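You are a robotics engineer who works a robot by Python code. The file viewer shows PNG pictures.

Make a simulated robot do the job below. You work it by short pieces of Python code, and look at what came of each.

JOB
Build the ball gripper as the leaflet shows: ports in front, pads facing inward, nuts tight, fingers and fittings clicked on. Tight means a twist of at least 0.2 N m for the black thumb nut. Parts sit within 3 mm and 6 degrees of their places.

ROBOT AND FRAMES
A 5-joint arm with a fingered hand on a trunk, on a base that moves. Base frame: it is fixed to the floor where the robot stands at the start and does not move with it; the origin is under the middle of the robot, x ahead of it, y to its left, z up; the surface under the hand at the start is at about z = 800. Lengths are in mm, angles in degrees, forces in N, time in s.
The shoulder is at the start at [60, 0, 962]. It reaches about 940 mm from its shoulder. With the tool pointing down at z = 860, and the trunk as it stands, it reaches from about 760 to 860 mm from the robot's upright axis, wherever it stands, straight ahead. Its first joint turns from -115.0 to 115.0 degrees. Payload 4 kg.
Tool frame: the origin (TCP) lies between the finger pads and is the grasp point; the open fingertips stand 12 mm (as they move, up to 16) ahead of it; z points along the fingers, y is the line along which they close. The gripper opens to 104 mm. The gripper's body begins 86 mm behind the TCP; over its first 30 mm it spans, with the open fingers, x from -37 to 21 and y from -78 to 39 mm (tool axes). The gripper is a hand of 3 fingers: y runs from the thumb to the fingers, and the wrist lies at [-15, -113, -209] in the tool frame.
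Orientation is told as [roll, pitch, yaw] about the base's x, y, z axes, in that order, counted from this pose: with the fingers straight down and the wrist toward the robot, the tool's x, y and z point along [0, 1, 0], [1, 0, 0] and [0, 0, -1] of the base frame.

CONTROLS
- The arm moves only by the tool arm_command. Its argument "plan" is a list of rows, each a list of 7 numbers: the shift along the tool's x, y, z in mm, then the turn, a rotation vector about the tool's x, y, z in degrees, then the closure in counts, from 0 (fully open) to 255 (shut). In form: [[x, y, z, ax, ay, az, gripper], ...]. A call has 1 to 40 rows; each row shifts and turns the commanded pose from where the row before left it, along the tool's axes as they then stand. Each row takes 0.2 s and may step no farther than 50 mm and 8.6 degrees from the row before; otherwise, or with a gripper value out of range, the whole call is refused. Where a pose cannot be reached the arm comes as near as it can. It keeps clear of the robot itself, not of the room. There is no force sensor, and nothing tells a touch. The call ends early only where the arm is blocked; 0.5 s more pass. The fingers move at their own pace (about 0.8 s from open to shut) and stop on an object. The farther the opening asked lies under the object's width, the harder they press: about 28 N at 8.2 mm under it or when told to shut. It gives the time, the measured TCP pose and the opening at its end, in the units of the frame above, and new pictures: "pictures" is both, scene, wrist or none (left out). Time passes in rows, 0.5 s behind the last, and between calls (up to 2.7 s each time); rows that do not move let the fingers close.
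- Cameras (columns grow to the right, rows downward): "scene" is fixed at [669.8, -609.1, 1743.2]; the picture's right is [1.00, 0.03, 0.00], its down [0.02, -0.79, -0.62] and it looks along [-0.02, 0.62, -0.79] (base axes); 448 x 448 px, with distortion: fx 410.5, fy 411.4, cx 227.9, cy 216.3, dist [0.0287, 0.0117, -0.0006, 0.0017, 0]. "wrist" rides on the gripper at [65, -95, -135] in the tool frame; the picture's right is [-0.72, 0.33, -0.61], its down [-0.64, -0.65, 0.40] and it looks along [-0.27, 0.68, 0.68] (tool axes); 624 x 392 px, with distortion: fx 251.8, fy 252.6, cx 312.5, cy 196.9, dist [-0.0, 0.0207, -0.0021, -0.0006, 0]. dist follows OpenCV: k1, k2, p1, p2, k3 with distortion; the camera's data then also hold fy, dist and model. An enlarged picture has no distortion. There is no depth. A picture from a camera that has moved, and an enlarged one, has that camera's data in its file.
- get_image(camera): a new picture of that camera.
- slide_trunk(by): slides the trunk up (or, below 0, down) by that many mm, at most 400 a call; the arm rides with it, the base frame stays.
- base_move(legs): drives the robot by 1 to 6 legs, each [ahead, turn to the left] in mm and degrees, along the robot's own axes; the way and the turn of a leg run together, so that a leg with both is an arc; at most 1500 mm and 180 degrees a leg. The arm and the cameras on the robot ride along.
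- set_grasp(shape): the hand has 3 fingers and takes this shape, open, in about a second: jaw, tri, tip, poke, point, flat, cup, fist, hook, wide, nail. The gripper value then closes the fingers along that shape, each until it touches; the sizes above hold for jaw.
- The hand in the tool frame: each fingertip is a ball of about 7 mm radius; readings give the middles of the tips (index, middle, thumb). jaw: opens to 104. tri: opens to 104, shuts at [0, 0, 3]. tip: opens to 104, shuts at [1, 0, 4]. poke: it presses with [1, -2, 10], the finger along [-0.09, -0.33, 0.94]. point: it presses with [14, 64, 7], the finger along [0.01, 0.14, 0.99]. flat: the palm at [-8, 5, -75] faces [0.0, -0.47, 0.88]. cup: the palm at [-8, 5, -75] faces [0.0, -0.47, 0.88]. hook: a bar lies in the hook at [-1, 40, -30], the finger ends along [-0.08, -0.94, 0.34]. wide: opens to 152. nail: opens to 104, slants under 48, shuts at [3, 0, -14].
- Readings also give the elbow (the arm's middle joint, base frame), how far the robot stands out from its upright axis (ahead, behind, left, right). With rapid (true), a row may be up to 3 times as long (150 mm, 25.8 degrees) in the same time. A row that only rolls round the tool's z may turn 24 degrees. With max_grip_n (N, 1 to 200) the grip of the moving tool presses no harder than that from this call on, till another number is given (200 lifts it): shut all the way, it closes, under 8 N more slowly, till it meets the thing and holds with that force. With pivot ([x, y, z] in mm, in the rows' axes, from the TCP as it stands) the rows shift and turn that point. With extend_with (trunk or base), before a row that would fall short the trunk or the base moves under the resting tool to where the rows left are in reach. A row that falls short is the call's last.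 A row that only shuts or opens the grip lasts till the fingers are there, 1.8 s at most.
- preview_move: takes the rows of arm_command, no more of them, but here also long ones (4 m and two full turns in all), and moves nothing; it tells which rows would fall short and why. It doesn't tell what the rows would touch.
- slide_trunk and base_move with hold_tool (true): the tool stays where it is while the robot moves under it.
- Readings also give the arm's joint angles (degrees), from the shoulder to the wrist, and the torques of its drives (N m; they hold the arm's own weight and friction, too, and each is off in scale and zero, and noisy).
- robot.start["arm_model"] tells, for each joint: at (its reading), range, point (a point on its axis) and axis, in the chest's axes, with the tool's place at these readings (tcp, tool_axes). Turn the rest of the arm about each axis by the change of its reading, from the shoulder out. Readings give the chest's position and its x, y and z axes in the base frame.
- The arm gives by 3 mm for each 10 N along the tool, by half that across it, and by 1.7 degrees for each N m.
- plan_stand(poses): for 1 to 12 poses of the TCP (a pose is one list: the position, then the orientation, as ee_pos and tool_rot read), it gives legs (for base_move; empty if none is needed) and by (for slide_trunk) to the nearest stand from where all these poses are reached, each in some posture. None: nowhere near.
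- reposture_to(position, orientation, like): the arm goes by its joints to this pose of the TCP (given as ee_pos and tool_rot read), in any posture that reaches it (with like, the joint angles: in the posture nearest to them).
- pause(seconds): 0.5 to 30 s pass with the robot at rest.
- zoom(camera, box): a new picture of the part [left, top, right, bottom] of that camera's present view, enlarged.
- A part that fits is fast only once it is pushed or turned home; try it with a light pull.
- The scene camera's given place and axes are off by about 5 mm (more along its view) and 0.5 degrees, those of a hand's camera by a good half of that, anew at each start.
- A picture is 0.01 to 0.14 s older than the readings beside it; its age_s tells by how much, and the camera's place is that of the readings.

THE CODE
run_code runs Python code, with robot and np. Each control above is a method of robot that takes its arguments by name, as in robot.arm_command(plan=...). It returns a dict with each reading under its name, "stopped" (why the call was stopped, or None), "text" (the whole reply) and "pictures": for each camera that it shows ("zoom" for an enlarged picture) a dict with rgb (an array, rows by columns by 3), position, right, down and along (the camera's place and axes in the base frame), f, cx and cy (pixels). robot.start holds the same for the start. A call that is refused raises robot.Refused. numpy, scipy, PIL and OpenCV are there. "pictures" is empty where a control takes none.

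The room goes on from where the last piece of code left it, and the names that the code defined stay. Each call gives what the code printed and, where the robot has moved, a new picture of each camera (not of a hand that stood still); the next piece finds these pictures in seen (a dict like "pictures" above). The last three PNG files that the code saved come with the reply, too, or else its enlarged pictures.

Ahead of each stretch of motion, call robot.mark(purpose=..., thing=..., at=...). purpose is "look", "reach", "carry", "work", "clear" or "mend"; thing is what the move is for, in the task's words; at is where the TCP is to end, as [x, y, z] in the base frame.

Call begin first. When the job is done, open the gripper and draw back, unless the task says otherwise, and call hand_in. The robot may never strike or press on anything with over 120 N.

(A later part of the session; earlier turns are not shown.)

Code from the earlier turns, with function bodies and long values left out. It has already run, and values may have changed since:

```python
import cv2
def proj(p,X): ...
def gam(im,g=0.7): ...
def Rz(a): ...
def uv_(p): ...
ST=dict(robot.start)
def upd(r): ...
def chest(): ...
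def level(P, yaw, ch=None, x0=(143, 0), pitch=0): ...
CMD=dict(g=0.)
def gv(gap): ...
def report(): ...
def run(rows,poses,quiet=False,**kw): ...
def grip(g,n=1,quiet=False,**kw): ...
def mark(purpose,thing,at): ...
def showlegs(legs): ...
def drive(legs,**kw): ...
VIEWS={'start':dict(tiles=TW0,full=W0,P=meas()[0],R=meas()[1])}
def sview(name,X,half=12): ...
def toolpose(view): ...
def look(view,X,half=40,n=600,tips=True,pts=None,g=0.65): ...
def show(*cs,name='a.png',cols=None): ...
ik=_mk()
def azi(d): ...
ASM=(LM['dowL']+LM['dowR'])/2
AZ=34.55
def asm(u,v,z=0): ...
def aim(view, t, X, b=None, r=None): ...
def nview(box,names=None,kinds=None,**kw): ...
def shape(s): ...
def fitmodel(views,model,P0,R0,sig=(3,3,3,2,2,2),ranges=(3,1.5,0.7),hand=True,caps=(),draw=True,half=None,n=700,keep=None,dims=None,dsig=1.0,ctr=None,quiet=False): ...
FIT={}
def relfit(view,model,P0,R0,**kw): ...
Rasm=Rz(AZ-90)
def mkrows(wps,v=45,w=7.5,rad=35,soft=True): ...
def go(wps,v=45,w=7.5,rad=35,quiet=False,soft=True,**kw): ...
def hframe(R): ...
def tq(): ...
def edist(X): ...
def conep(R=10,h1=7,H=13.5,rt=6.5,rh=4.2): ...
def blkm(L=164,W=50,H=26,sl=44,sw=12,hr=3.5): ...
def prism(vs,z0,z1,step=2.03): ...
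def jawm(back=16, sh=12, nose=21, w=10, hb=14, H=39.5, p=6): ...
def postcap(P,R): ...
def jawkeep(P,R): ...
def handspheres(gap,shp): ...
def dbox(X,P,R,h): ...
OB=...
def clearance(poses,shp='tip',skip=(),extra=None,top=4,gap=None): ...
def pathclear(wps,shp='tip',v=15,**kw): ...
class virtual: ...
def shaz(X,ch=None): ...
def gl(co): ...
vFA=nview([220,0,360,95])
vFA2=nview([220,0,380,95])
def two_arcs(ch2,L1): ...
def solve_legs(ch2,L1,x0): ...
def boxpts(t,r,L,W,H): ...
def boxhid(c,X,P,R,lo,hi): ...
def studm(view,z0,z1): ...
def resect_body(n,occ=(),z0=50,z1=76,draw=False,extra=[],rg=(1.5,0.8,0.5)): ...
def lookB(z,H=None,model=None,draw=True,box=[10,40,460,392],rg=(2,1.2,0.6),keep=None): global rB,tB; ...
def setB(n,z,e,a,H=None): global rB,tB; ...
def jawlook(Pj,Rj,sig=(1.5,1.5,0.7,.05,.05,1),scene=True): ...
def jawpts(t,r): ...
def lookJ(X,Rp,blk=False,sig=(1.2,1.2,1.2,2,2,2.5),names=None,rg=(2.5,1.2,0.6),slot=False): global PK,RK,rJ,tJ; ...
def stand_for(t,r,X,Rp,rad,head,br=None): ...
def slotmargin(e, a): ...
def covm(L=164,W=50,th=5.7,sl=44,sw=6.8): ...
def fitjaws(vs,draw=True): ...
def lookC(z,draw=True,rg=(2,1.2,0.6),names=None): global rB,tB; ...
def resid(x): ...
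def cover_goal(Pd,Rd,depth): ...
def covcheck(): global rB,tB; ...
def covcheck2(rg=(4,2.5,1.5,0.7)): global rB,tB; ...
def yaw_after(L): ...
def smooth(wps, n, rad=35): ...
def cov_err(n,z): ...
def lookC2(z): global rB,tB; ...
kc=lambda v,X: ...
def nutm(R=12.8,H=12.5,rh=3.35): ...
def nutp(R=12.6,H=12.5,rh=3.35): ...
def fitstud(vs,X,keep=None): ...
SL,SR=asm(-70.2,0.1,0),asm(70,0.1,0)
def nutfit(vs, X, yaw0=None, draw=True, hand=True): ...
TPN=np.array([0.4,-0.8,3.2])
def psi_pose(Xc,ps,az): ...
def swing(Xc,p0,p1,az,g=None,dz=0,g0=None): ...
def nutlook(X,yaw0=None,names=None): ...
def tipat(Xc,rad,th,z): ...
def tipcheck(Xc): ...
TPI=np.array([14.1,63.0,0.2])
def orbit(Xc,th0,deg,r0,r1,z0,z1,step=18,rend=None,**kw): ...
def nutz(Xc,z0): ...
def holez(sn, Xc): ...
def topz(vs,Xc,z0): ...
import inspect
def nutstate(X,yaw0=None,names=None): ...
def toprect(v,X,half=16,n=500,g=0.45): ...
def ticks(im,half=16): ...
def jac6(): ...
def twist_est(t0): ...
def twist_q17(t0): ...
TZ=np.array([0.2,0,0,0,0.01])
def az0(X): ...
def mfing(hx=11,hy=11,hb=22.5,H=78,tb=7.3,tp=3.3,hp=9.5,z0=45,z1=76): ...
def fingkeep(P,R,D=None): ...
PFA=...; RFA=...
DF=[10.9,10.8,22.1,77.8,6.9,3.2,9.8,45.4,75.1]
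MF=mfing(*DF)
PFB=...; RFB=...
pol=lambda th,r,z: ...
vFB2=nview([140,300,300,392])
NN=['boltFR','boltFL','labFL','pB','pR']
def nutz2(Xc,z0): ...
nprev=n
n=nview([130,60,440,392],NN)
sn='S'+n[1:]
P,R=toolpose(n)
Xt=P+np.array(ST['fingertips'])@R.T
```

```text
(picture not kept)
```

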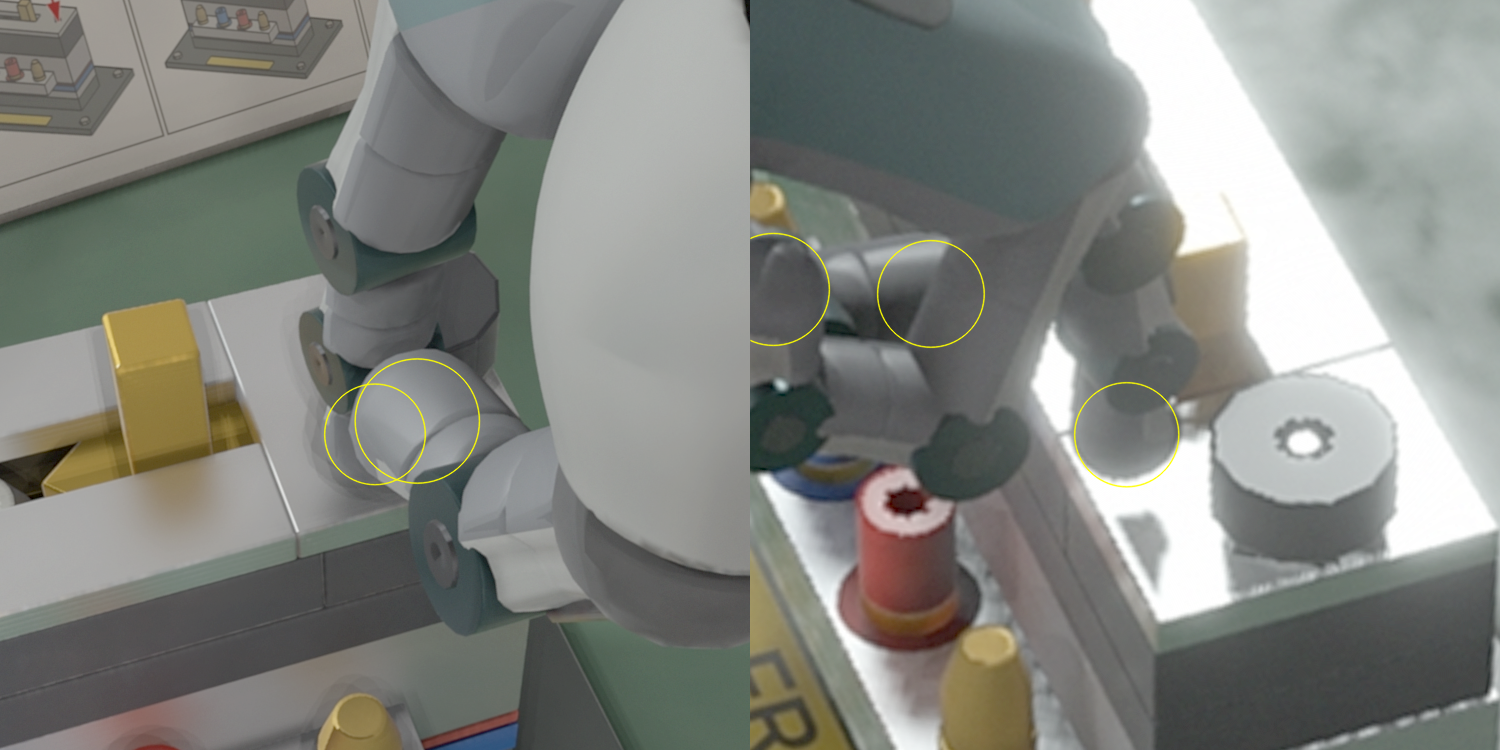

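```python
AZR=az0(SR+[0,0,88.5]);XRc=SR+[0,0,88.5]-Rasm@[-0.3,2.0,1.3]
p0=psi_pose(XRc,-35,AZR)
wp=[(CMD['P']+[0,0,22],),(p0[0]+[0,0,38],p0[1],p0[2])]
rows,poses=mkrows(wp,v=25,w=7,rad=10)
print(np.array([np.round(Rasm.T@(o[:3]+R@TPI-ASM),0) for o,R in poses]).tolist())
mark('reach','second thumb nut',p0[0])
run(rows,poses,quiet=True)
shape('tip')
wp=[(p0[0]+[0,0,24],p0[1],p0[2],gv(42)),(p0[0]+[0,0,1],p0[1],p0[2],gv(38))]
c=pathclear(wp,skip=('studR',),rad=3,v=5)
for ps in(-35,0,35):
    p=psi_pose(XRc,ps,AZR);clearance([(p[0],ik(*p)[1],gv(21))],'tip',skip=('studR',))
go(wp,v=6,w=5,rad=3,soft=False)
n=nview([130,100,440,392],NN);sn='S'+n[1:];sview(sn,[SR+[0,0,90]],22)
Pt,Rt=toolpose(n);eR=hframe(Rt).T@(Pt+Rt@TPN-SR);print('pinch minus nut (left,ahead,up)',eR)
show(look(n,SR+[0,0,88],35,600,g=0.5),look(sn,SR+[0,0,88],35,600,g=0.5),name='b.png');print(tq())
```

```text
[[55.0, -22.0, 100.0], [50.0, -13.0, 113.0], [45.0, -4.0, 115.0], [40.0, 5.0, 117.0], [35.0, 13.0, 119.0], [30.0, 22.0, 120.0], [26.0, 30.0, 121.0], [23.0, 35.0, 121.0], [22.0, 39.0, 122.0], [21.0, 40.0, 122.0], [21.0, 41.0, 122.0]]
clearance [('stack', (1.1, 'tip0')), ('postR', (9.3, 'fing0')), ('ports', (38.1, 'thumb')), ('postL', (42.4, 'prox0'))]
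clearance [('stack', (0.1, 'tip0')), ('postR', (4.4, 'fing0')), ('ports', (35.9, 'thumb')), ('postL', (42.9, 'prox0'))]
clearance [('stack', (-0.2, 'tip0')), ('postR', (27.0, 'tip0')), ('ports', (32.4, 'thumb')), ('postL', (86.6, 'prox0'))]
clearance [('stack', (-0.3, 'tip0')), ('postR', (18.7, 'thumb')), ('ports', (31.9, 'thumb')), ('postL', (80.6, 'thumb'))]
t 615.3 P [503.8 189.1 928.2] uv [129.969 522.189] P-cmd [1.208 2.649 1.719] rot err [-0.011  0.596 -0.367] gap 38.4 tips [[0.1, 25.6, 4.6], [-8.6, -4.4, -47.8], [0.2, -26.8, 2.7]] stop None
resect [ 0.879  0.571  0.222 -0.014 -0.076  0.076] {'boltFR': 0.47, 'pB': 0.05, 'pR': 0.04}
pinch minus nut (left,ahead,up) [ 0.193  1.123 89.589]
[  0.38 -11.57  -4.64  -0.71   0.04]
at 615 s; pictures: scene, wrist, a.png, b.png
```

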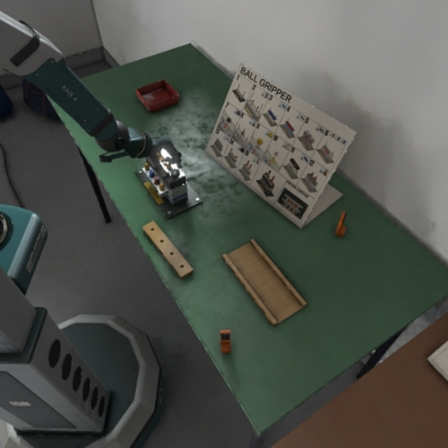

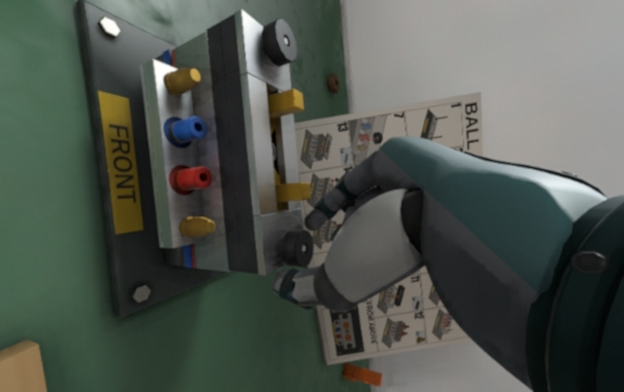

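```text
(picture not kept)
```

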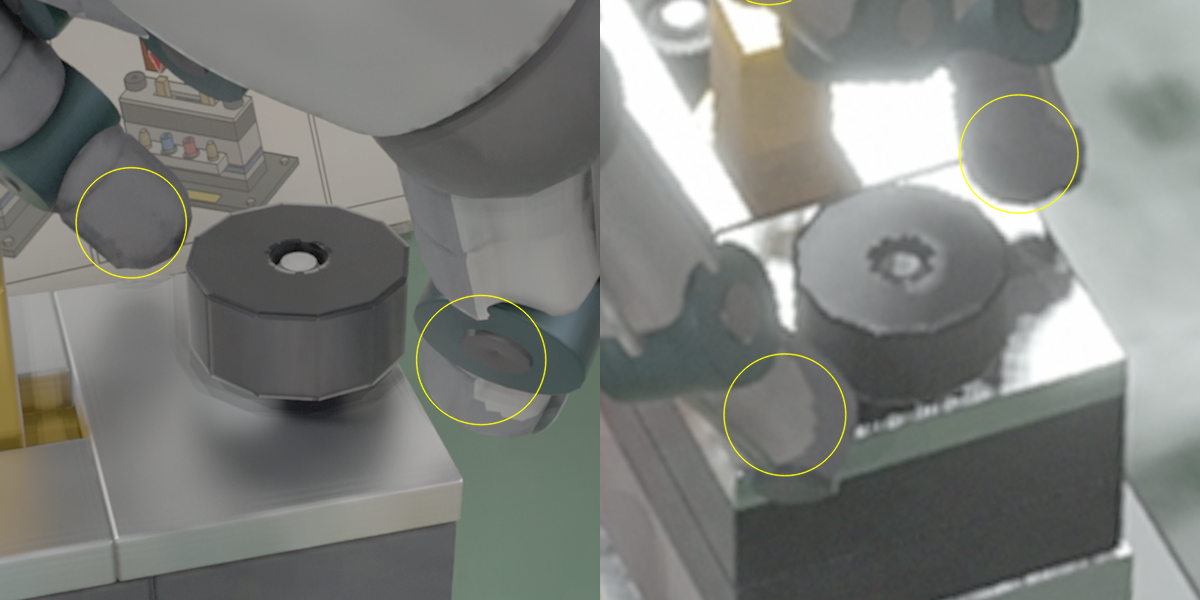

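```python
nR1=n
XRc=CMD['P']+CMD['R']@TPN+hframe(Rt)@np.array([-0.1,-0.8,-0.8]);p0=psi_pose(XRc,-35,AZR)
mark('work','second thumb nut',psi_pose(XRc,35,AZR)[0])
go([(p0[0],p0[1],p0[2],gv(30))],v=2,quiet=True)
grip(255,max_grip_n=28,quiet=True);print('shut',tq(),ST['finger_gap'])
ps=-35
for p1 in(-5,15,35):
    go(swing(XRc,ps,p1,AZR),v=20,w=6.5,rad=1,soft=False,quiet=True);ps=p1
    print(ST['clock'],p1,tq(),'F,Mz',twist_q17(TZ),ST['fingertips'][0],ST['fingertips'][2],ST['finger_gap'])
    if ST['finger_gap']<17:break
grip(gv(38),quiet=True);print('open',tq())
n=nview([130,100,440,392],NN);sn='S'+n[1:];sview(sn,[SR+[0,0,90]],18)
show(*[ticks(toprect(v,SR+[0,0,94.4])) for v in(nR1,n)],name='b.png')
```

```text
shut [  0.23 -12.66  -5.48  -1.15   0.02] 22.2
619.1 -5 [  1.91 -14.12  -5.58  -0.83   0.12] F,Mz [-3.024 -0.274] [2.6, 14.7, 3.1] [-6.2, -16.1, 1.4] 20.5
620.7 15 [  1.14 -12.66  -4.86  -0.62   0.22] F,Mz [-1.354 -0.325] [0.3, 16.5, 3.2] [-0.3, -16.6, 1.9] 19.3
622.3 35 [  1.6  -11.16  -2.93  -0.5    0.35] F,Mz [-2.185 -0.566] [1.4, 16.8, 4.2] [-1.8, -16.0, 1.8] 19.3
open [ -0.1  -11.79  -3.77  -0.77   0.01]
resect [ 0.574 -0.094 -0.071  0.004 -0.053  0.066] {'boltFR': 0.13, 'pB': 0.01, 'pR': 0.1}
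at 624 s; pictures: scene, wrist, a.png, b.png
```

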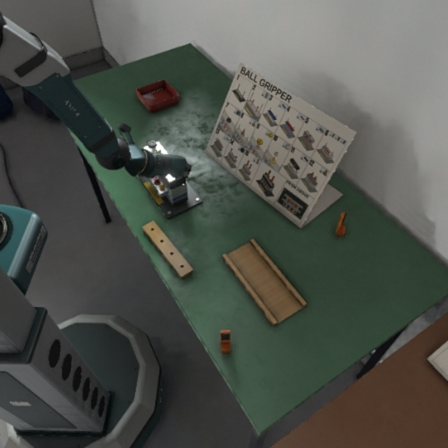

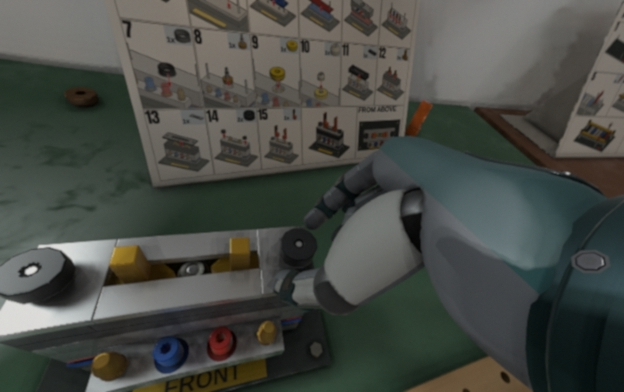

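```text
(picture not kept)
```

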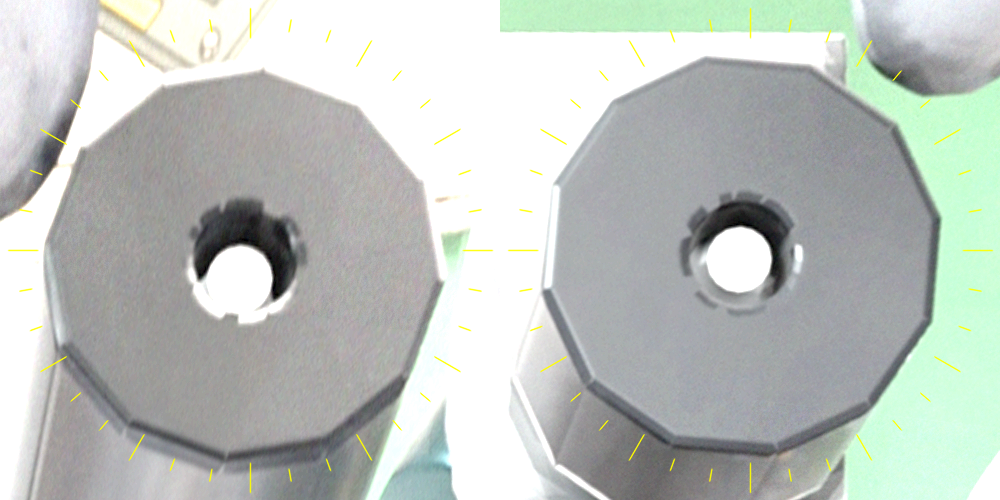

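```python
nR2=n
go(swing(XRc,35,-18,AZR),v=20,w=7.5,rad=1,soft=False,quiet=True);print('free',tq())
grip(255,quiet=True);print('shut',tq(),ST['finger_gap'])
go(swing(XRc,-18,14,AZR),v=20,w=6.5,rad=1,soft=False,quiet=True);print(tq(),twist_q17(TZ),ST['finger_gap'])
grip(gv(38),quiet=True);print('open',tq())
n=nview([130,100,440,392],NN);sn='S'+n[1:];sview(sn,[SR+[0,0,90]],18)
show(*[ticks(toprect(v,SR+[0,0,94.4])) for v in(nR2,n)],name='b.png')
```

```text
free [  0.26 -12.4   -4.37  -0.66   0.07]
shut [ -0.21 -11.98  -4.53  -0.67   0.03] 19.0
[ -3.18 -13.21  -5.38  -0.71   0.31] [ 7.544 -0.063] 17.0
open [  0.54 -12.12  -4.83  -0.66   0.04]
resect [-0.331 -0.366 -0.087 -0.007 -0.027  0.054] {'boltFR': 0.07, 'pR': 0.08}
at 631 s; pictures: scene, wrist, a.png, b.png
```

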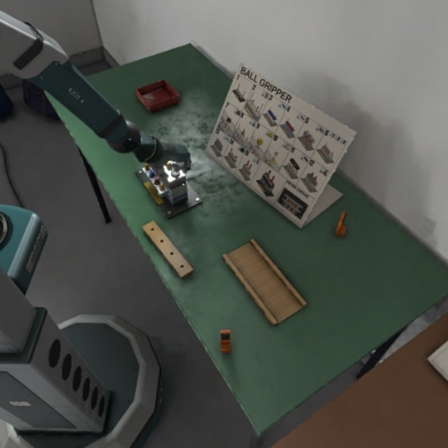

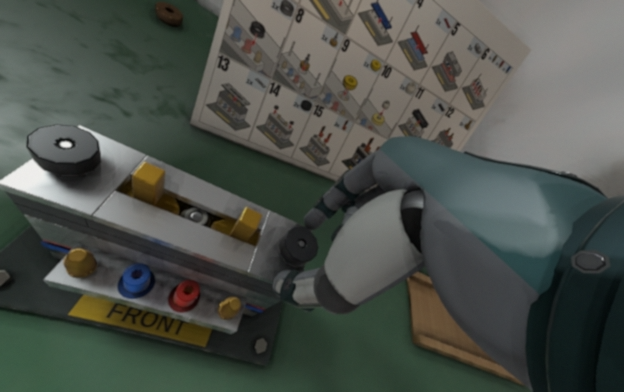

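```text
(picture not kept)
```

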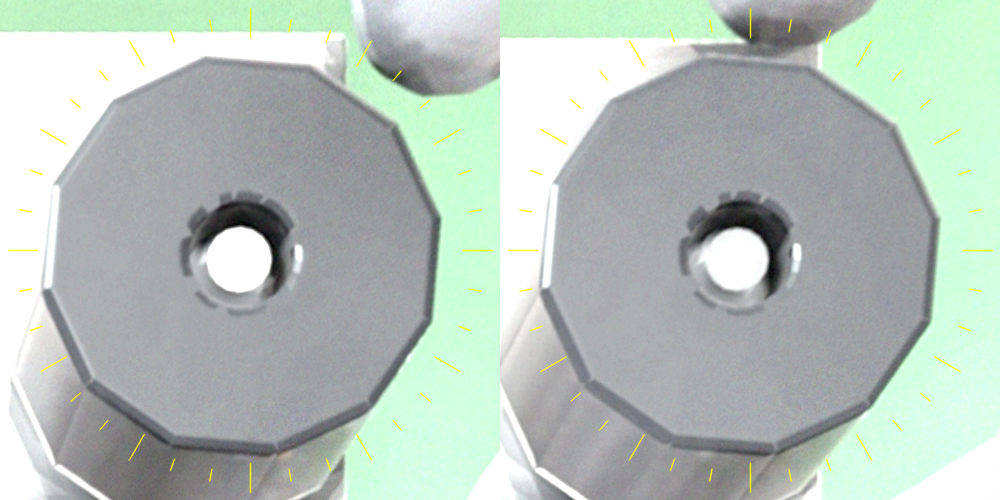

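```python
nJ=nview([0,100,330,392],['boltFR','labFR','labFL','pB','pR']);sview('SJ',[asm(-31,0,92),asm(31,0,92)],18)
MP=prism([(-5.8,-5.8),(5.8,-5.8),(5.8,5.8),(-5.8,5.8)],-19,0,step=1.6)
def mpost(h=5.8):
    vs=[(-h,-h),(h,-h),(h,h),(-h,h)];ns=[(0,-1,0),(1,0,0),(0,1,0),(-1,0,0)];out=[]
    for i in range(4):
        a,b=np.array(vs[i]),np.array(vs[(i+1)%4]);t=np.r_[(b-a)/np.linalg.norm(b-a),0]
        out+=[(np.r_[a+(b-a)*s,0],t,None) for s in np.linspace(0.18,0.82,6)]
        out+=[(np.r_[a,z],np.array([0,0,1.]),[ns[i],ns[i-1]]) for z in np.linspace(-17,-2,9)]
    return out
def fitposts(vs,X0=None,draw=True,which=(0,1),dims=None):
    out={};ims=[]
    for i in which:
        X=(X0 or {}).get(i,(asm((-30.7,30.5)[i],(1.2,0.1)[i],99.3),Rasm))
        P,R=fitmodel(vs,mpost if dims else mpost(),X[0],X[1],sig=(1.5,1.5,0.7,.4,.4,3),ranges=(2,1,0.6),n=400,half=17,draw=draw,dims=dims);ims+=FIT['ims']
        print('post',i,Rasm.T@(P-ASM),'yaw',azi(Rasm.T@R[:,0]).round(2));out[i]=(P,R)
    if draw:show(*ims,cols=max(1,len(ims)//len(which)))
    return out
POST=fitposts([nJ,nR1,nR2,'SJ'],dims=[5.8])
```

```text
resect [-0.344 -0.432  0.088  0.031 -0.034 -0.   ] {'boltFR': 0.07, 'labFR': 3.26, 'labFL': 0.23, 'pB': 0.07, 'pR': 0.16}
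fit d [-0.977 -1.255 -0.122 -0.019  0.028  2.454] sd [0.116 0.197 0.228 0.354 0.309 0.499] [('v256', 51, 47), ('v253', 30, 29), ('v254', 27, 26)] [5.833]
post 0 [-30.22   -0.317  99.178] yaw 2.45
fit d [-0.54  -0.412 -0.172  0.171  0.07  -2.349] sd [0.125 0.083 0.19  0.324 0.348 0.717] [('v256', 42, 39), ('v253', 42, 38), ('v254', 42, 42), ('SJ', 7, 4)] [5.856]
post 1 [30.533 -0.578 99.128] yaw -2.35
at 631 s; pictures: a.png
```

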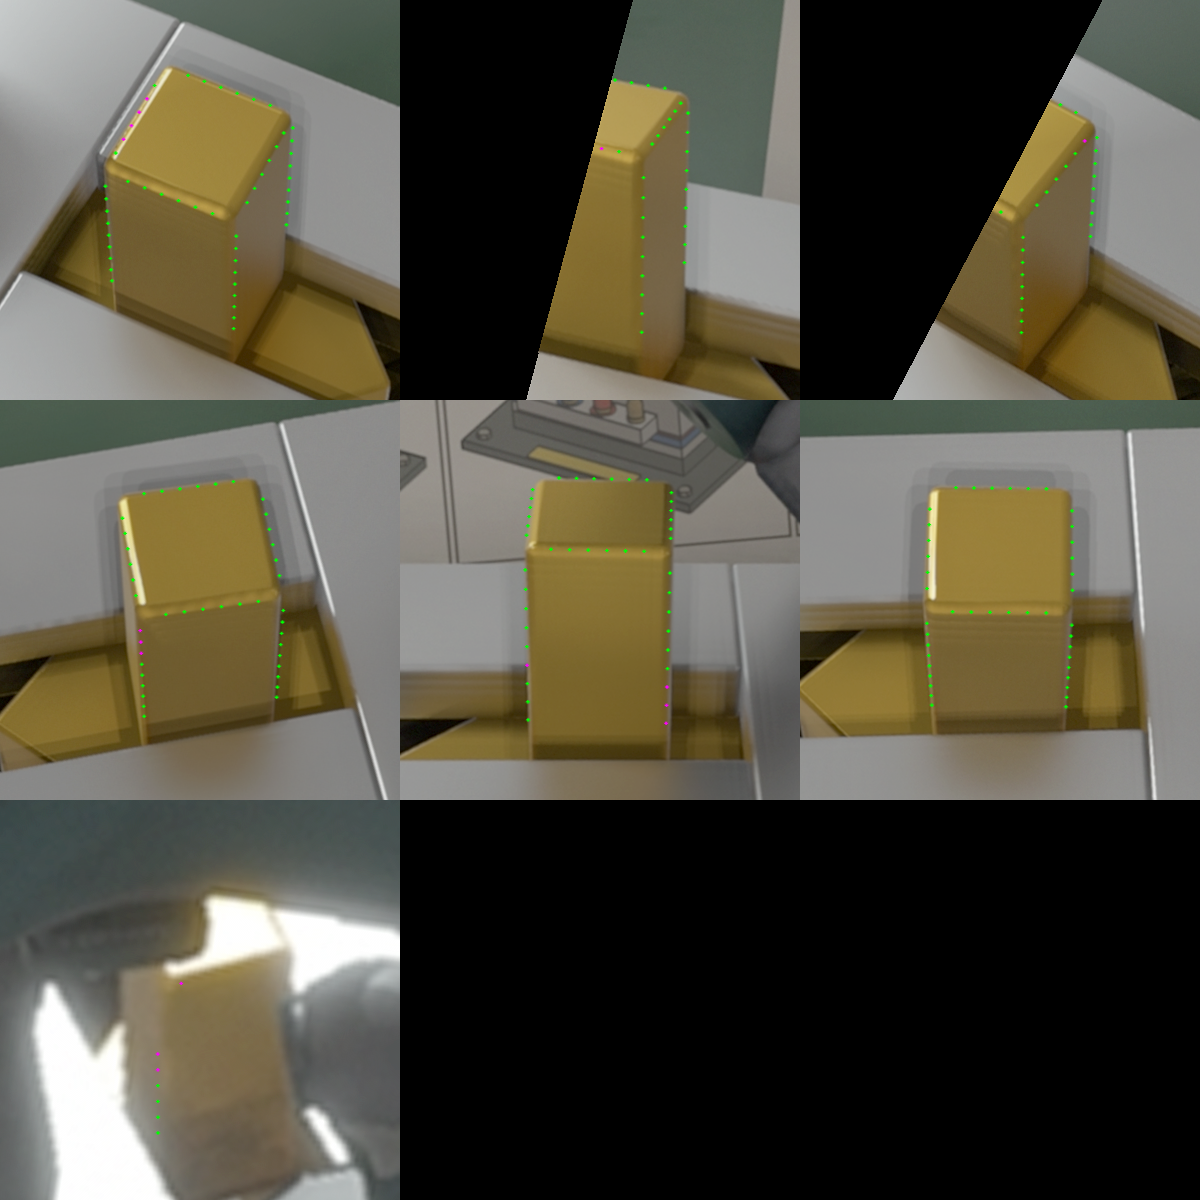

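```python
Pt,Rt=toolpose(nJ)
sview('Sh',[Pt+Rt@[0,0,-20],Pt+Rt@[0,-40,-60],Pt+Rt@[0,30,-70],Pt+Rt@[0,-20,-100]],45)
VIEWS['Sh']['P'],VIEWS['Sh']['R']=Pt,Rt
bl=np.array([[x,y,z] for x in(0,) for y in(-12,10) for z in np.arange(0,-66,-5)])
c=look('Sh',Pt+Rt@[0,-10,-50],85,900,tips=False,pts=Pt+bl@Rt.T,g=0.5)
print('view dir in tool',Rt.T@(Pt-c['position'])/np.linalg.norm(Pt-c['position']))
w=robot.zoom(camera='wrist',box=[250,120,480,350])['pictures']['zoom'];im=gam(w['rgb'],0.6).copy()
for uv in proj(w,Pt+bl@Rt.T): cv2.circle(im,(int(uv[0]),int(uv[1])),2,(255,0,255),-1)
show(c,cv2.resize(im,(900,900)))
```

```text
view dir in tool [0.561 0.135 0.817]
at 631 s; pictures: a.png
```

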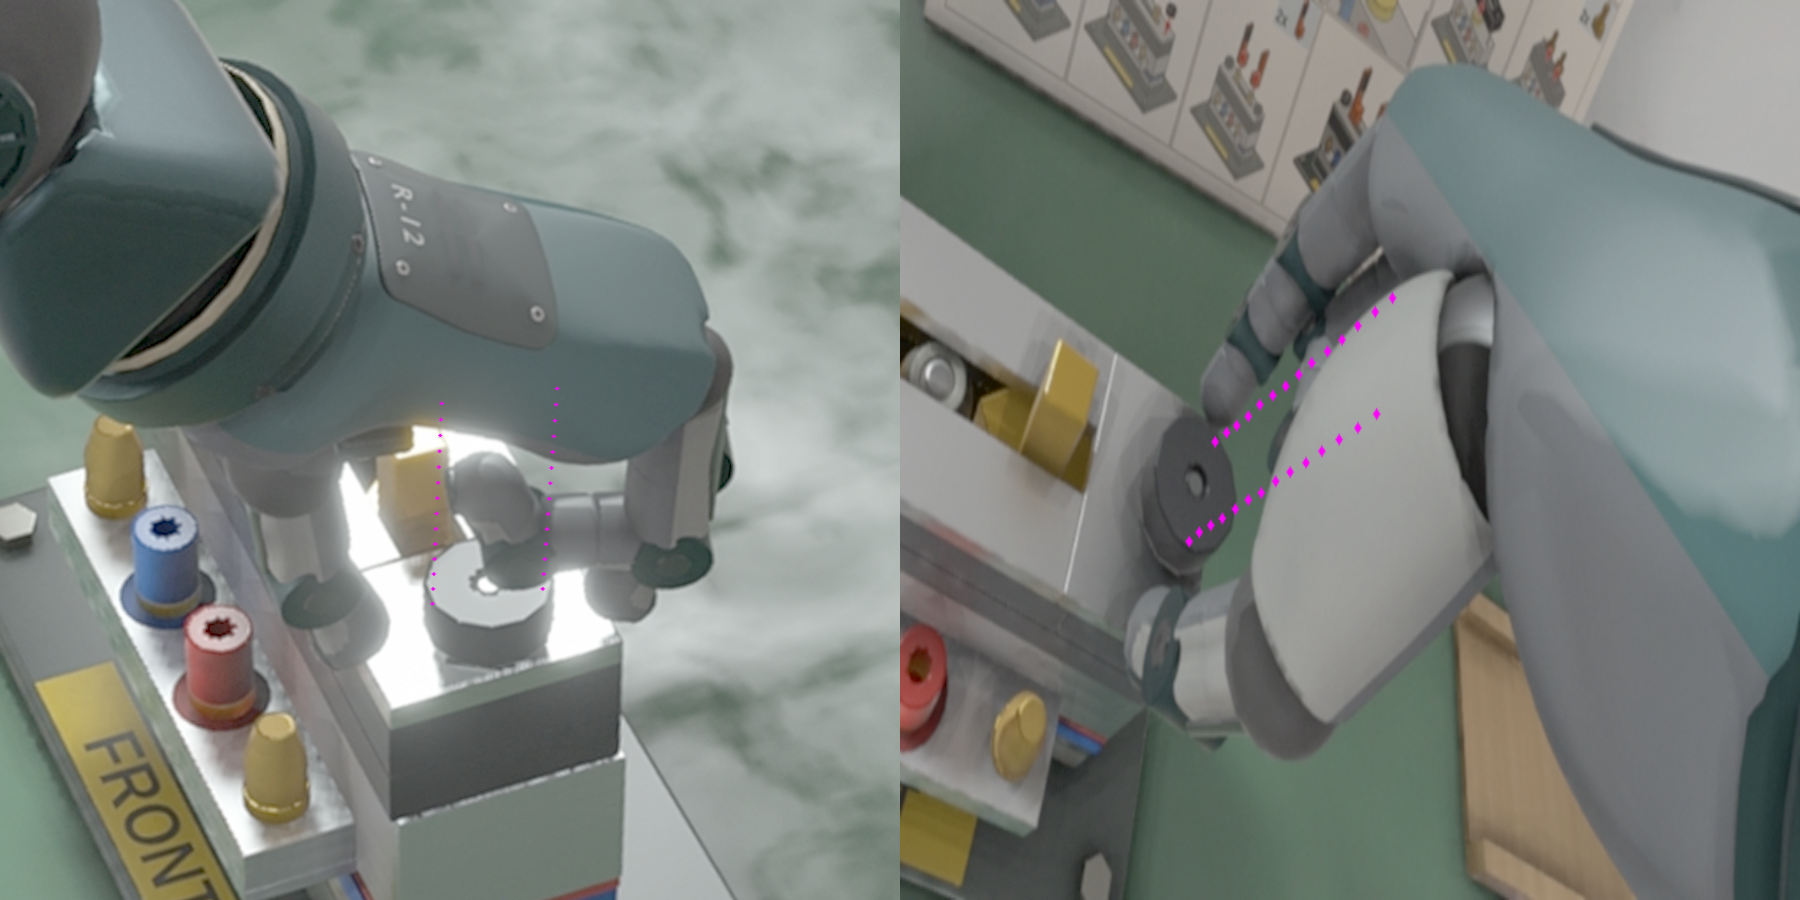

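```python
G=np.array([-2.3,-1.0,3.5]);HG=14.5
def stand_at(X,az,rad,head):
    c=X-Rz(AZ+az)@[rad,0,0]-Rz(AZ+head)@[60,0,0];c[2]=chest()[0][2];return c,AZ+head
def grip_pose(Pp,Rp,yaz,ch=None,x0=(143,0),hg=HG):
    X=Pp+Rp@[0,0,hg];P=X.copy();br=x0
    for i in range(4):br=level(P,AZ+yaz,ch,x0=br);P=X-ik(P,*br,ch)[1]@G
    return P,br[0],br[1]
print(OB['leaflet'],uv_(OB['leaflet'][0]))
def tryg(Pp,Rp,yaz,az,rad,head,skip):
    ch=stand_at(Pp,az,rad,head);P,b,r=grip_pose(Pp,Rp,yaz,ch);q,Rn,ok=ik(P,b,r,ch)
    print('yaz',yaz,'az',az,'r',rad,'base',uv_(ch[0]).round(),'b,r',round(b,1),round(r,1),'lean',round(np.degrees(np.arccos(-Rn[2,2])),1),q.round(),ok,end=' ')
    clearance([(P+[0,0,h],Rn,gv(40)) for h in(0,20,40,60,80,100)],'jaw',skip=skip,top=3)
for az in(19,14,9,4,-1):tryg(PFA,RFA,34.1,az,760,60,('fingA','fingAb'))
for az in(-31,-26,-21,-16,-11):tryg(PFA,RFA,-55.9,az,700,60,('fingA','fingAb'))
P,b,r=grip_pose(PFB,RFB,-28.5);q,Rn,ok=ik(P,b,r);print('B from here',b,r,q,ok);clearance([(P+[0,0,h],Rn,gv(40)) for h in(0,20,40,60,80,100)],'jaw',skip=('fingB','fingBb'))
```

```text
(array([769.045, 299.946, 933.25 ]), array([[ 0.696,  0.354, -0.625],
       [-0.718,  0.343, -0.606],
       [ 0.   ,  0.87 ,  0.492]]), array([210.431, 151.382,   2.   ])) [189.1   803.517]
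yaz 34.1 az 19 r 760 base [774.  97.] b,r 141.5 -19.0 lean 11.7 [ 41.  72.  54.  16. -19.] True clearance [('table', (5.0, 'tip0')), ('leaflet', (17.2, 'prox0')), ('wall', (142.3, 'prox1'))]
yaz 34.1 az 14 r 760 base [711.  78.] b,r 140.3 -25.0 lean 15.7 [ 46.  71.  56.  13. -25.] True clearance [('table', (4.4, 'tip0')), ('leaflet', (12.4, 'prox0')), ('wall', (143.8, 'prox1'))]
yaz 34.1 az 9 r 760 base [646.  65.] b,r 138.6 -31.2 lean 20.0 [ 50.  70.  58.  10. -31.] True clearance [('table', (3.9, 'tip0')), ('leaflet', (7.4, 'prox0')), ('wall', (145.5, 'prox1'))]
yaz 34.1 az 4 r 760 base [580.  58.] b,r 136.5 -37.5 lean 24.8 [ 55.  69.  61.   6. -38.] True clearance [('leaflet', (1.2, 'palm')), ('table', (3.2, 'tip0')), ('wall', (147.4, 'prox1'))]
yaz 34.1 az -1 r 760 base [513.  56.] b,r 133.6 -44.1 lean 30.3 [ 60.  69.  65.   0. -44.] True clearance [('leaflet', (-6.9, 'palm')), ('table', (2.5, 'tip0')), ('wall', (149.5, 'prox1'))]
yaz -55.9 az -31 r 700 base [166. 216.] b,r 139.4 28.6 lean 18.2 [93. 61. 81. -2. 29.] True clearance [('table', (4.0, 'tip1')), ('leaflet', (18.7, 'cam')), ('wall', (156.4, 'prox0'))]
yaz -55.9 az -26 r 700 base [220. 187.] b,r 137.4 35.0 lean 22.9 [89. 60. 83. -6. 35.] True clearance [('table', (3.3, 'tip1')), ('leaflet', (29.1, 'cam')), ('wall', (159.2, 'prox0'))]
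yaz -55.9 az -21 r 700 base [276. 162.] b,r 134.8 41.6 lean 28.2 [ 84.  60.  85. -11.  42.] True clearance [('table', (2.6, 'tip1')), ('leaflet', (32.8, 'thenar')), ('wall', (161.8, 'fing0'))]
yaz -55.9 az -16 r 700 base [334. 143.] b,r 131.2 48.7 lean 34.4 [ 79.  61.  88. -17.  49.] True clearance [('table', (1.8, 'tip1')), ('leaflet', (35.5, 'thenar')), ('wall', (162.9, 'fing0'))]
yaz -55.9 az -11 r 700 base [393. 129.] b,r 126.3 56.4 lean 42.2 [ 74.  62.  91. -26.  56.] True clearance [('table', (0.9, 'tip1')), ('leaflet', (38.7, 'thenar')), ('wall', (164.3, 'fing0'))]
B from here 139.98820033052309 -26.18680392153476 [104.363  44.938 116.004 -20.953 -26.187] True
clearance [('table', (4.7, 'tip0')), ('stack', (305.3, 'cam')), ('ports', (315.4, 'cam')), ('studR', (322.5, 'cam'))]
at 631 s; pictures: none, as the robot has not moved
```

```python
for az in(14,9,4):
    for rad in(770,790):
        ch=stand_at(PFA,az,rad,0);P,b,r=grip_pose(PFA,RFA,34.1,ch);q,Rn,ok=ik(P,b,r,ch);print('az',az,'r',rad,'base',uv_(ch[0]).round(),round(b,1),round(r,1),q.round(),ok)
    for h in(0,15,30,60,100):print('  h',h,end=' ');clearance([(P+[0,0,h],Rn,gv(40))],'jaw',skip=('fingA','fingAb','table'),top=1)
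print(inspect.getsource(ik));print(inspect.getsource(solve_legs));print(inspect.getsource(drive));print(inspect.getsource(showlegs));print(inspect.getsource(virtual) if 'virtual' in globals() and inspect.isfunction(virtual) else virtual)
```

```text
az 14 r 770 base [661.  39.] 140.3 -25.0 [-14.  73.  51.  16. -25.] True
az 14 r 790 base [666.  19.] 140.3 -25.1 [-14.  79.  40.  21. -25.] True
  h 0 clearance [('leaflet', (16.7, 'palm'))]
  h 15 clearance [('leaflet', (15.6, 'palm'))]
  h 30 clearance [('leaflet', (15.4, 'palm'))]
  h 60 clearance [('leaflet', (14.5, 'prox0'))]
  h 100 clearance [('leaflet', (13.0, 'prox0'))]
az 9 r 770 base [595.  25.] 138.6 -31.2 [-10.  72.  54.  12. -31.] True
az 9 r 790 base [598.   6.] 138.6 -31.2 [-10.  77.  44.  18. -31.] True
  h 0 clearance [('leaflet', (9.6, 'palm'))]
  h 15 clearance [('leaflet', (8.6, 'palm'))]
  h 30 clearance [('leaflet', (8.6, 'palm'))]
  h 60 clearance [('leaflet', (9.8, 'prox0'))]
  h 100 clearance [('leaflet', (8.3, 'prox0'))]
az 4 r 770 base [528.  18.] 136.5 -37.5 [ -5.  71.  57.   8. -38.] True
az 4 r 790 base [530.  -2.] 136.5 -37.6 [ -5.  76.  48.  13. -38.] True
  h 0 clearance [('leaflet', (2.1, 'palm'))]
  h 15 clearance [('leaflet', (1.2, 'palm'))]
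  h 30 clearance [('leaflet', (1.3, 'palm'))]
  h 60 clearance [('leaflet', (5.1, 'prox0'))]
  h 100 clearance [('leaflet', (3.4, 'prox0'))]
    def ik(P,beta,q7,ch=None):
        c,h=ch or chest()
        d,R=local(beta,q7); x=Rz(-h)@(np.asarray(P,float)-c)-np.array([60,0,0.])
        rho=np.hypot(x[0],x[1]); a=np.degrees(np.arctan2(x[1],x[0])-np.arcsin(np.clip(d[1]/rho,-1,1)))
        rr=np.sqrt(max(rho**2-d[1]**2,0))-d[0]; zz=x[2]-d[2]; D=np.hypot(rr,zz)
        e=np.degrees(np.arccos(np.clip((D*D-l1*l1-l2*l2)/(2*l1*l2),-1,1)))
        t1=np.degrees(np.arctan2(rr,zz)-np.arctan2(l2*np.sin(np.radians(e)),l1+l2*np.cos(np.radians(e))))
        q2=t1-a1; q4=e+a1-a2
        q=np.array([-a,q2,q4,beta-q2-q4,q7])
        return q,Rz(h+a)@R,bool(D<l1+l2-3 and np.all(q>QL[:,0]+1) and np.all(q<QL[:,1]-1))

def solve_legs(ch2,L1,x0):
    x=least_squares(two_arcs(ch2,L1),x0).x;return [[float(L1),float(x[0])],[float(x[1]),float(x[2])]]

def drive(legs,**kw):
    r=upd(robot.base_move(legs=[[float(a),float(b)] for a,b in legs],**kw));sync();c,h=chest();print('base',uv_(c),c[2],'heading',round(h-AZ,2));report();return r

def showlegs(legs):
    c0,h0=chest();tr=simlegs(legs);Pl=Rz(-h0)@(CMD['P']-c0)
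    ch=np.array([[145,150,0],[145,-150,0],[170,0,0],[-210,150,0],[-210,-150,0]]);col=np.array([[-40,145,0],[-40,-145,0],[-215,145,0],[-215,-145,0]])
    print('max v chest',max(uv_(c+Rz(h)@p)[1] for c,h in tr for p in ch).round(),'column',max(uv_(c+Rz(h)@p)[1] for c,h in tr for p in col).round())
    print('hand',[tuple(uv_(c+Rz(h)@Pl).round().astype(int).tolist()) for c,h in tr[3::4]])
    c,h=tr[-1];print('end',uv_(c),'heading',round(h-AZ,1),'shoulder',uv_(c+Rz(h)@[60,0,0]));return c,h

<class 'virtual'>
at 631 s; pictures: none, as the robot has not moved
```

```python
PB_,bB,rB=grip_pose(PFB,RFB,azi(RFB[:,0])-AZ+90);print(PB_,bB,rB)
wp=[(CMD['P']+[0,0,42],None,None,gv(42)),(pol(-20,505,985),142,0),(pol(-40,530,960),141,-18),(PB_+[0,0,97],bB,rB)]
pathclear(wp,rad=40,skip=('studR',))
mark('reach','first orange finger',PB_)
go(wp,v=42,rad=40,quiet=True)
shape('jaw');report()
n=nview([130,130,400,392]);sview('SfB2',[PFB,PFB+[0,0,78]],20)
Pq,Rq=fitmodel([n],MF,PFB,RFB,sig=(2,2,.5,.2,.2,3),ranges=(2,1,0.6),keep=fingkeep(PFB,RFB),n=700);print(Rasm.T@(Pq-PFB),azi(Rq[:,0])-AZ)
```

```text
[ 656.359 -245.866  818.522] 139.99436906962578 -26.161313647207933
clearance [('stack', (7.3, 'tip0')), ('postR', (28.5, 'thumb')), ('fingB', (30.0, 'thumb')), ('ports', (38.9, 'thumb'))]
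t 635.1 P [ 656.  -245.4  917.2] uv [574.153 401.13 ] P-cmd [-0.359  0.466  1.678] rot err [ 0.261  0.027 -0.129] gap 99.2 tips [[5.4, 57.2, 3.4], [-11.2, 51.7, 3.6], [-0.1, -59.0, 2.4]] stop None
fit d [-0.314  0.261 -0.095 -0.1    0.119 -1.769] sd [0.212 0.197 0.426 0.112 0.136 0.364] [('v257', 128, 92)] 
[-0.393 -0.111 -0.095] -120.29035249459416
at 635 s; pictures: scene, wrist, a.png
```

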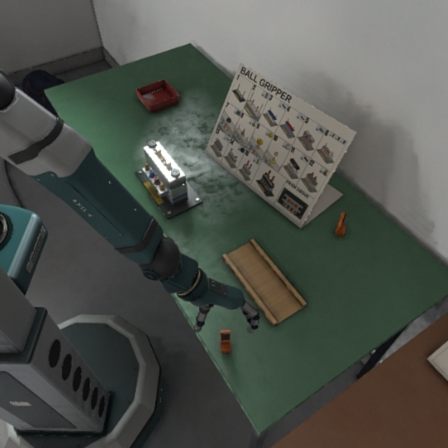

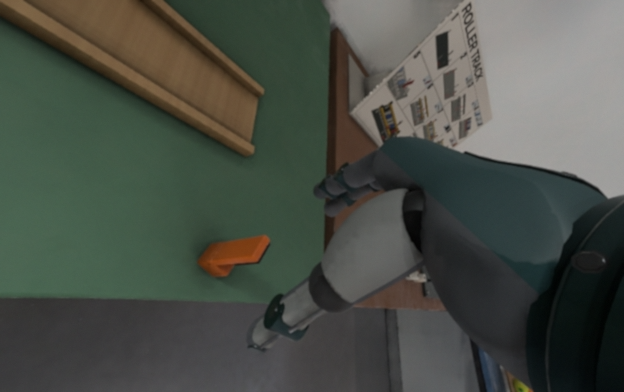

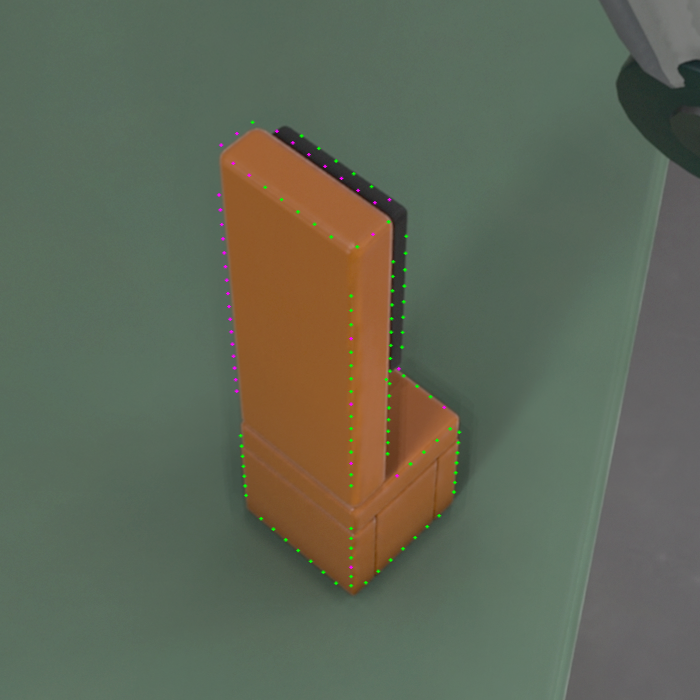

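```python
nB0=n
Pq,Rq=fitmodel([n,'SfB2',vFB2],mfing,Pq,Rq,sig=(2,2,.5,.2,.2,3),ranges=(1.5,1,0.6),keep=fingkeep(Pq,Rq),dims=DF,dsig=0.6,n=600);print(Rasm.T@(Pq-PFB),azi(Rq[:,0])-AZ)
```

```text
fit d [ 0.084 -0.046 -0.077  0.028  0.067  1.256] sd [0.072 0.07  0.197 0.089 0.085 0.244] [('v257', 128, 101), ('SfB2', 115, 90), ('v238', 62, 46)] [11.025 10.699 22.202 76.943  6.626  3.158  9.915 45.365 75.808]
[-0.308 -0.068 -0.172] -119.03404212542085
at 635 s; pictures: a.png
```

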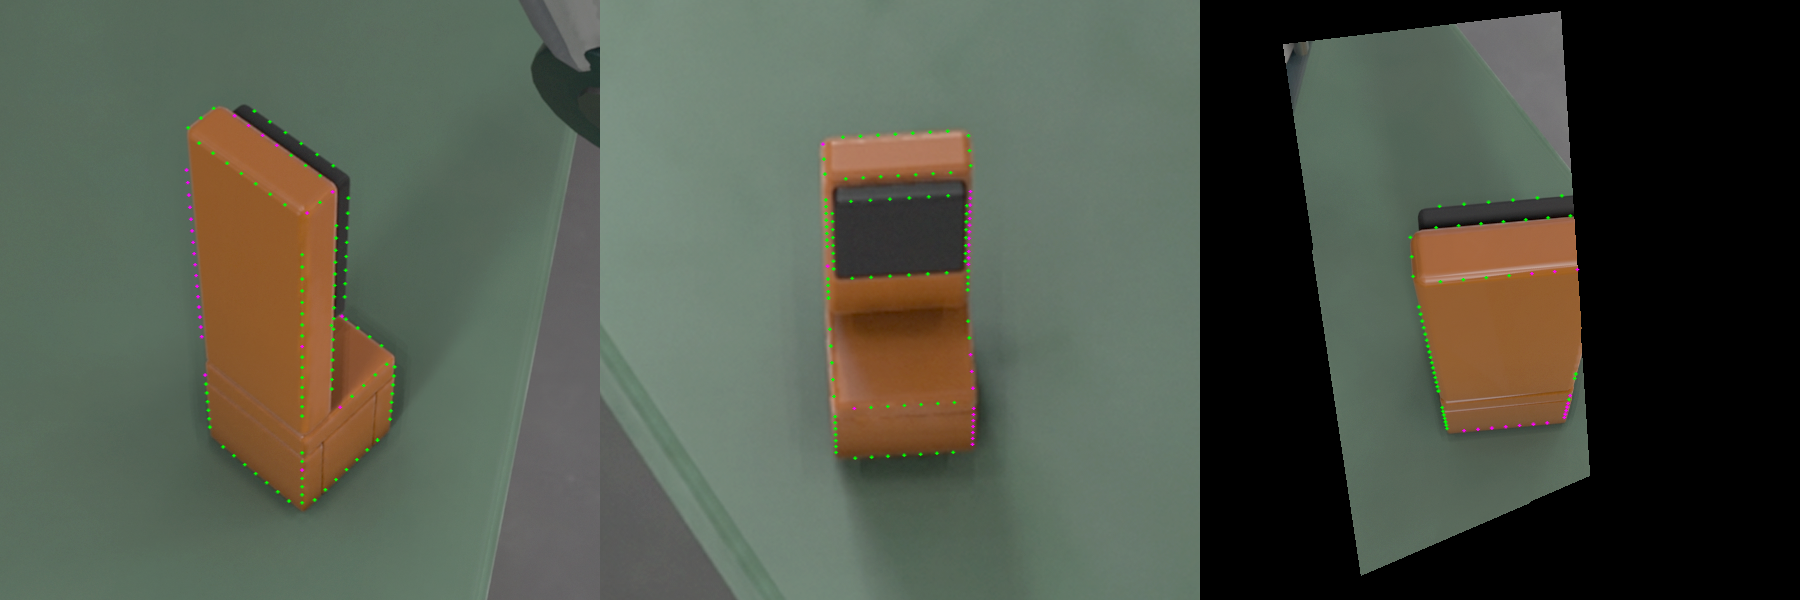

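```python
def mfing2(hx=11,hy=11,hb=22.5,H=78,tb=7.3,tp=3.3,hp=9.5,z0=45,z1=76,hyb=10.4,xb=10.8):
    out=[]
    for X,T,F in mfing(hx,hy,hb,H,tb,tp,hp,z0,z1):
        X=X.copy()
        if X[2]>hb+0.5 and X[0]<-hx+tb+0.01:
            if abs(abs(X[1])-hy)<1e-3:X[1]=np.sign(X[1])*hyb
            if abs(X[0]+hx)<1e-3:X[0]=-xb
        out.append((X,T,F))
    return out
DF2=[10.9,10.8,22.1,77.0,6.7,3.2,9.8,45.4,75.5,10.4,10.8]
Pq,Rq=fitmodel([nB0,'SfB2',vFB2],mfing2,Pq,Rq,sig=(2,2,.5,.2,.2,3),ranges=(1,0.6),keep=fingkeep(Pq,Rq),dims=DF2,dsig=0.5,n=600,draw=False);print(Rasm.T@(Pq-PFB),azi(Rq[:,0])-AZ)
_=fitmodel([vFA,vFA2,'SfA'],mfing2,PFA,RFA,sig=(2,2,.5,.2,.2,3),ranges=(1.5,1,0.6),keep=fingkeep(PFA,RFA),dims=DF2,dsig=0.5,hand=False,draw=False)
PFB,RFB=Pq,Rz(azi(Rq[:,0]))
PB_,bB,rB=grip_pose(PFB,RFB,azi(RFB[:,0])-AZ+90)
Pg=aim(nB0,G,PFB+[0,0,HG],bB,rB);print(Pg-PB_,bB,rB)
go([(Pg+[0,0,62],bB,rB,gv(52)),(Pg+[0,0,25],bB,rB,gv(40)),(Pg+[0,0,5],bB,rB,gv(38))],v=22,rad=5)
n=nview([200,130,400,340]);sn='S'+n[1:];sview(sn,[PFB+[0,0,10],PFB+[0,0,70]],25)
MF=mfing2(*DF2)
tb,rb=relfit(n,MF,PFB,RFB,sig=(2,2,1,.2,.2,1),ranges=(1.5,0.8),keep=fingkeep(PFB,RFB),draw=False);print('grip point in part',rb.T@(G-tb),'tool y in part',rb.T@[0,1,0]);print('tips in part',(np.array(ST['fingertips'])-tb)@rb)
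show(look(n,PFB+[0,0,30],55,700),look(sn,PFB+[0,0,35],60,700),name='b.png')
```

```text
fit d [-0.004  0.007  0.009 -0.006  0.057  0.205] sd [0.066 0.071 0.18  0.133 0.08  0.246] [('v257', 125, 95), ('SfB2', 113, 93), ('v238', 63, 46)] [11.005 10.864 22.091 76.828  6.693  3.08   9.901 45.377 75.829 10.614 10.97 ]
[-0.316 -0.067 -0.162] -118.8290260473758
fit d [ 0.076  0.251  0.121  0.006 -0.014  0.193] sd [0.111 0.148 0.152 0.145 0.116 0.229] [('v146', 123, 104), ('v148', 102, 96), ('SfA', 105, 98)] [10.98  11.104 22.129 77.221  6.916  3.2    9.934 45.661 75.116 10.221 10.935]
[-0.319 -0.5   -1.354] 140.08945592555256 -25.76459136046522
t 637.0 P [ 655.5 -244.3  823.7] uv [572.964 401.342] P-cmd [-0.364  1.852  1.679] rot err [ 0.199 -0.081  0.039] gap 36.8 tips [[5.5, 26.0, 4.0], [-10.8, 25.4, 4.4], [-0.2, -26.8, 3.0]] stop None
fit d [ 0.363 -0.447  0.75  -0.005  0.003 -0.573] sd [0.507 0.401 0.641 0.173 0.183 0.482] [('v258', 50, 45)] 
grip point in part [-1.445 -1.133 19.352] tool y in part [-0.01   1.     0.002]
tips in part [[ -9.073  25.797  16.772]
 [  6.708  25.347  20.89 ]
 [ -3.343 -26.953  19.198]]
at 637 s; pictures: scene, wrist, a.png, b.png
```

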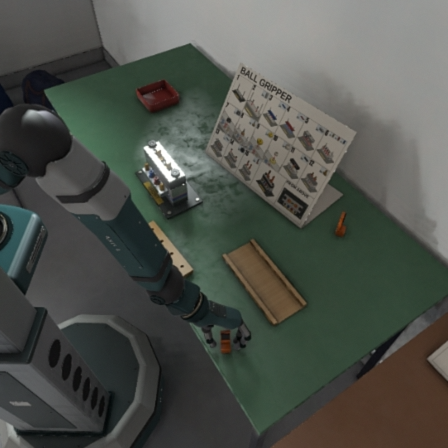

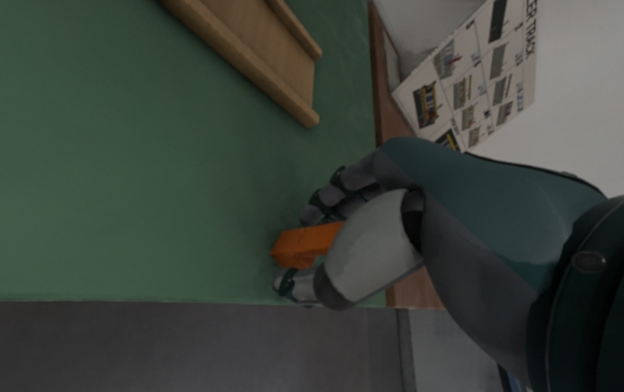

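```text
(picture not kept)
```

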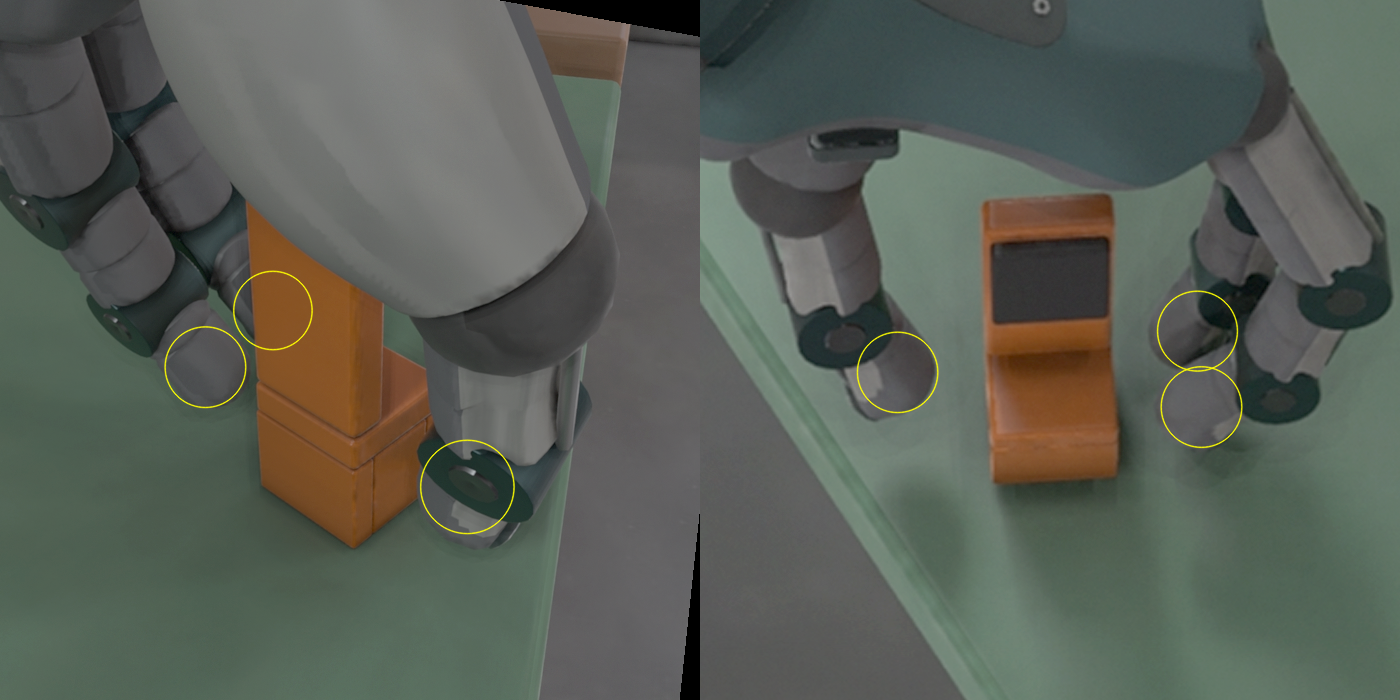

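```python
DF2=[10.95,10.9,22.1,77.0,6.8,3.15,9.9,45.5,75.5,10.5,10.9];MF=mfing2(*DF2)
go([(CMD['P']+RFB@[1.1,0.6,-5.6],None,None,gv(30))],v=3,quiet=True)
grip(255,max_grip_n=24)
n=nview([200,130,400,340]);sn='S'+n[1:];sview(sn,[PFB+[0,0,10],PFB+[0,0,70]],25)
Pq,Rq=fitmodel([n,sn],MF,PFB,RFB,sig=(2,2,1,1,1,3),ranges=(1.5,0.8,0.5),keep=fingkeep(PFB,RFB),n=650)
Pt,Rt=toolpose(n);tF=Rt.T@(Pq-Pt);rF=Rt.T@Rq;print('tips in part',(np.array(ST['fingertips'])-tF)@rF,'tool y',rF.T@[0,1,0],tq())
```

```text
t 639.4 P [ 657.6 -244.7  818. ] uv [574.484 402.845] P-cmd [1.03  2.487 1.579] rot err [0.189 0.019 0.126] gap 15.8 tips [[6.1, 15.0, 3.9], [-12.0, 16.4, 3.9], [0.3, -15.8, 3.7]] stop None
fit d [ 0.507 -0.081  0.373 -0.798 -0.005 -1.353] sd [0.124 0.118 0.214 0.185 0.165 0.404] [('v259', 34, 25), ('S259', 97, 56)] 
tips in part [[ -8.622  16.932  11.505]
 [  8.806  18.722  16.262]
 [ -2.378 -13.736  13.175]] tool y [-0.023  1.     0.002] [  0.21 -16.43  -3.85  -0.64   0.03]
at 639 s; pictures: scene, wrist, a.png
```

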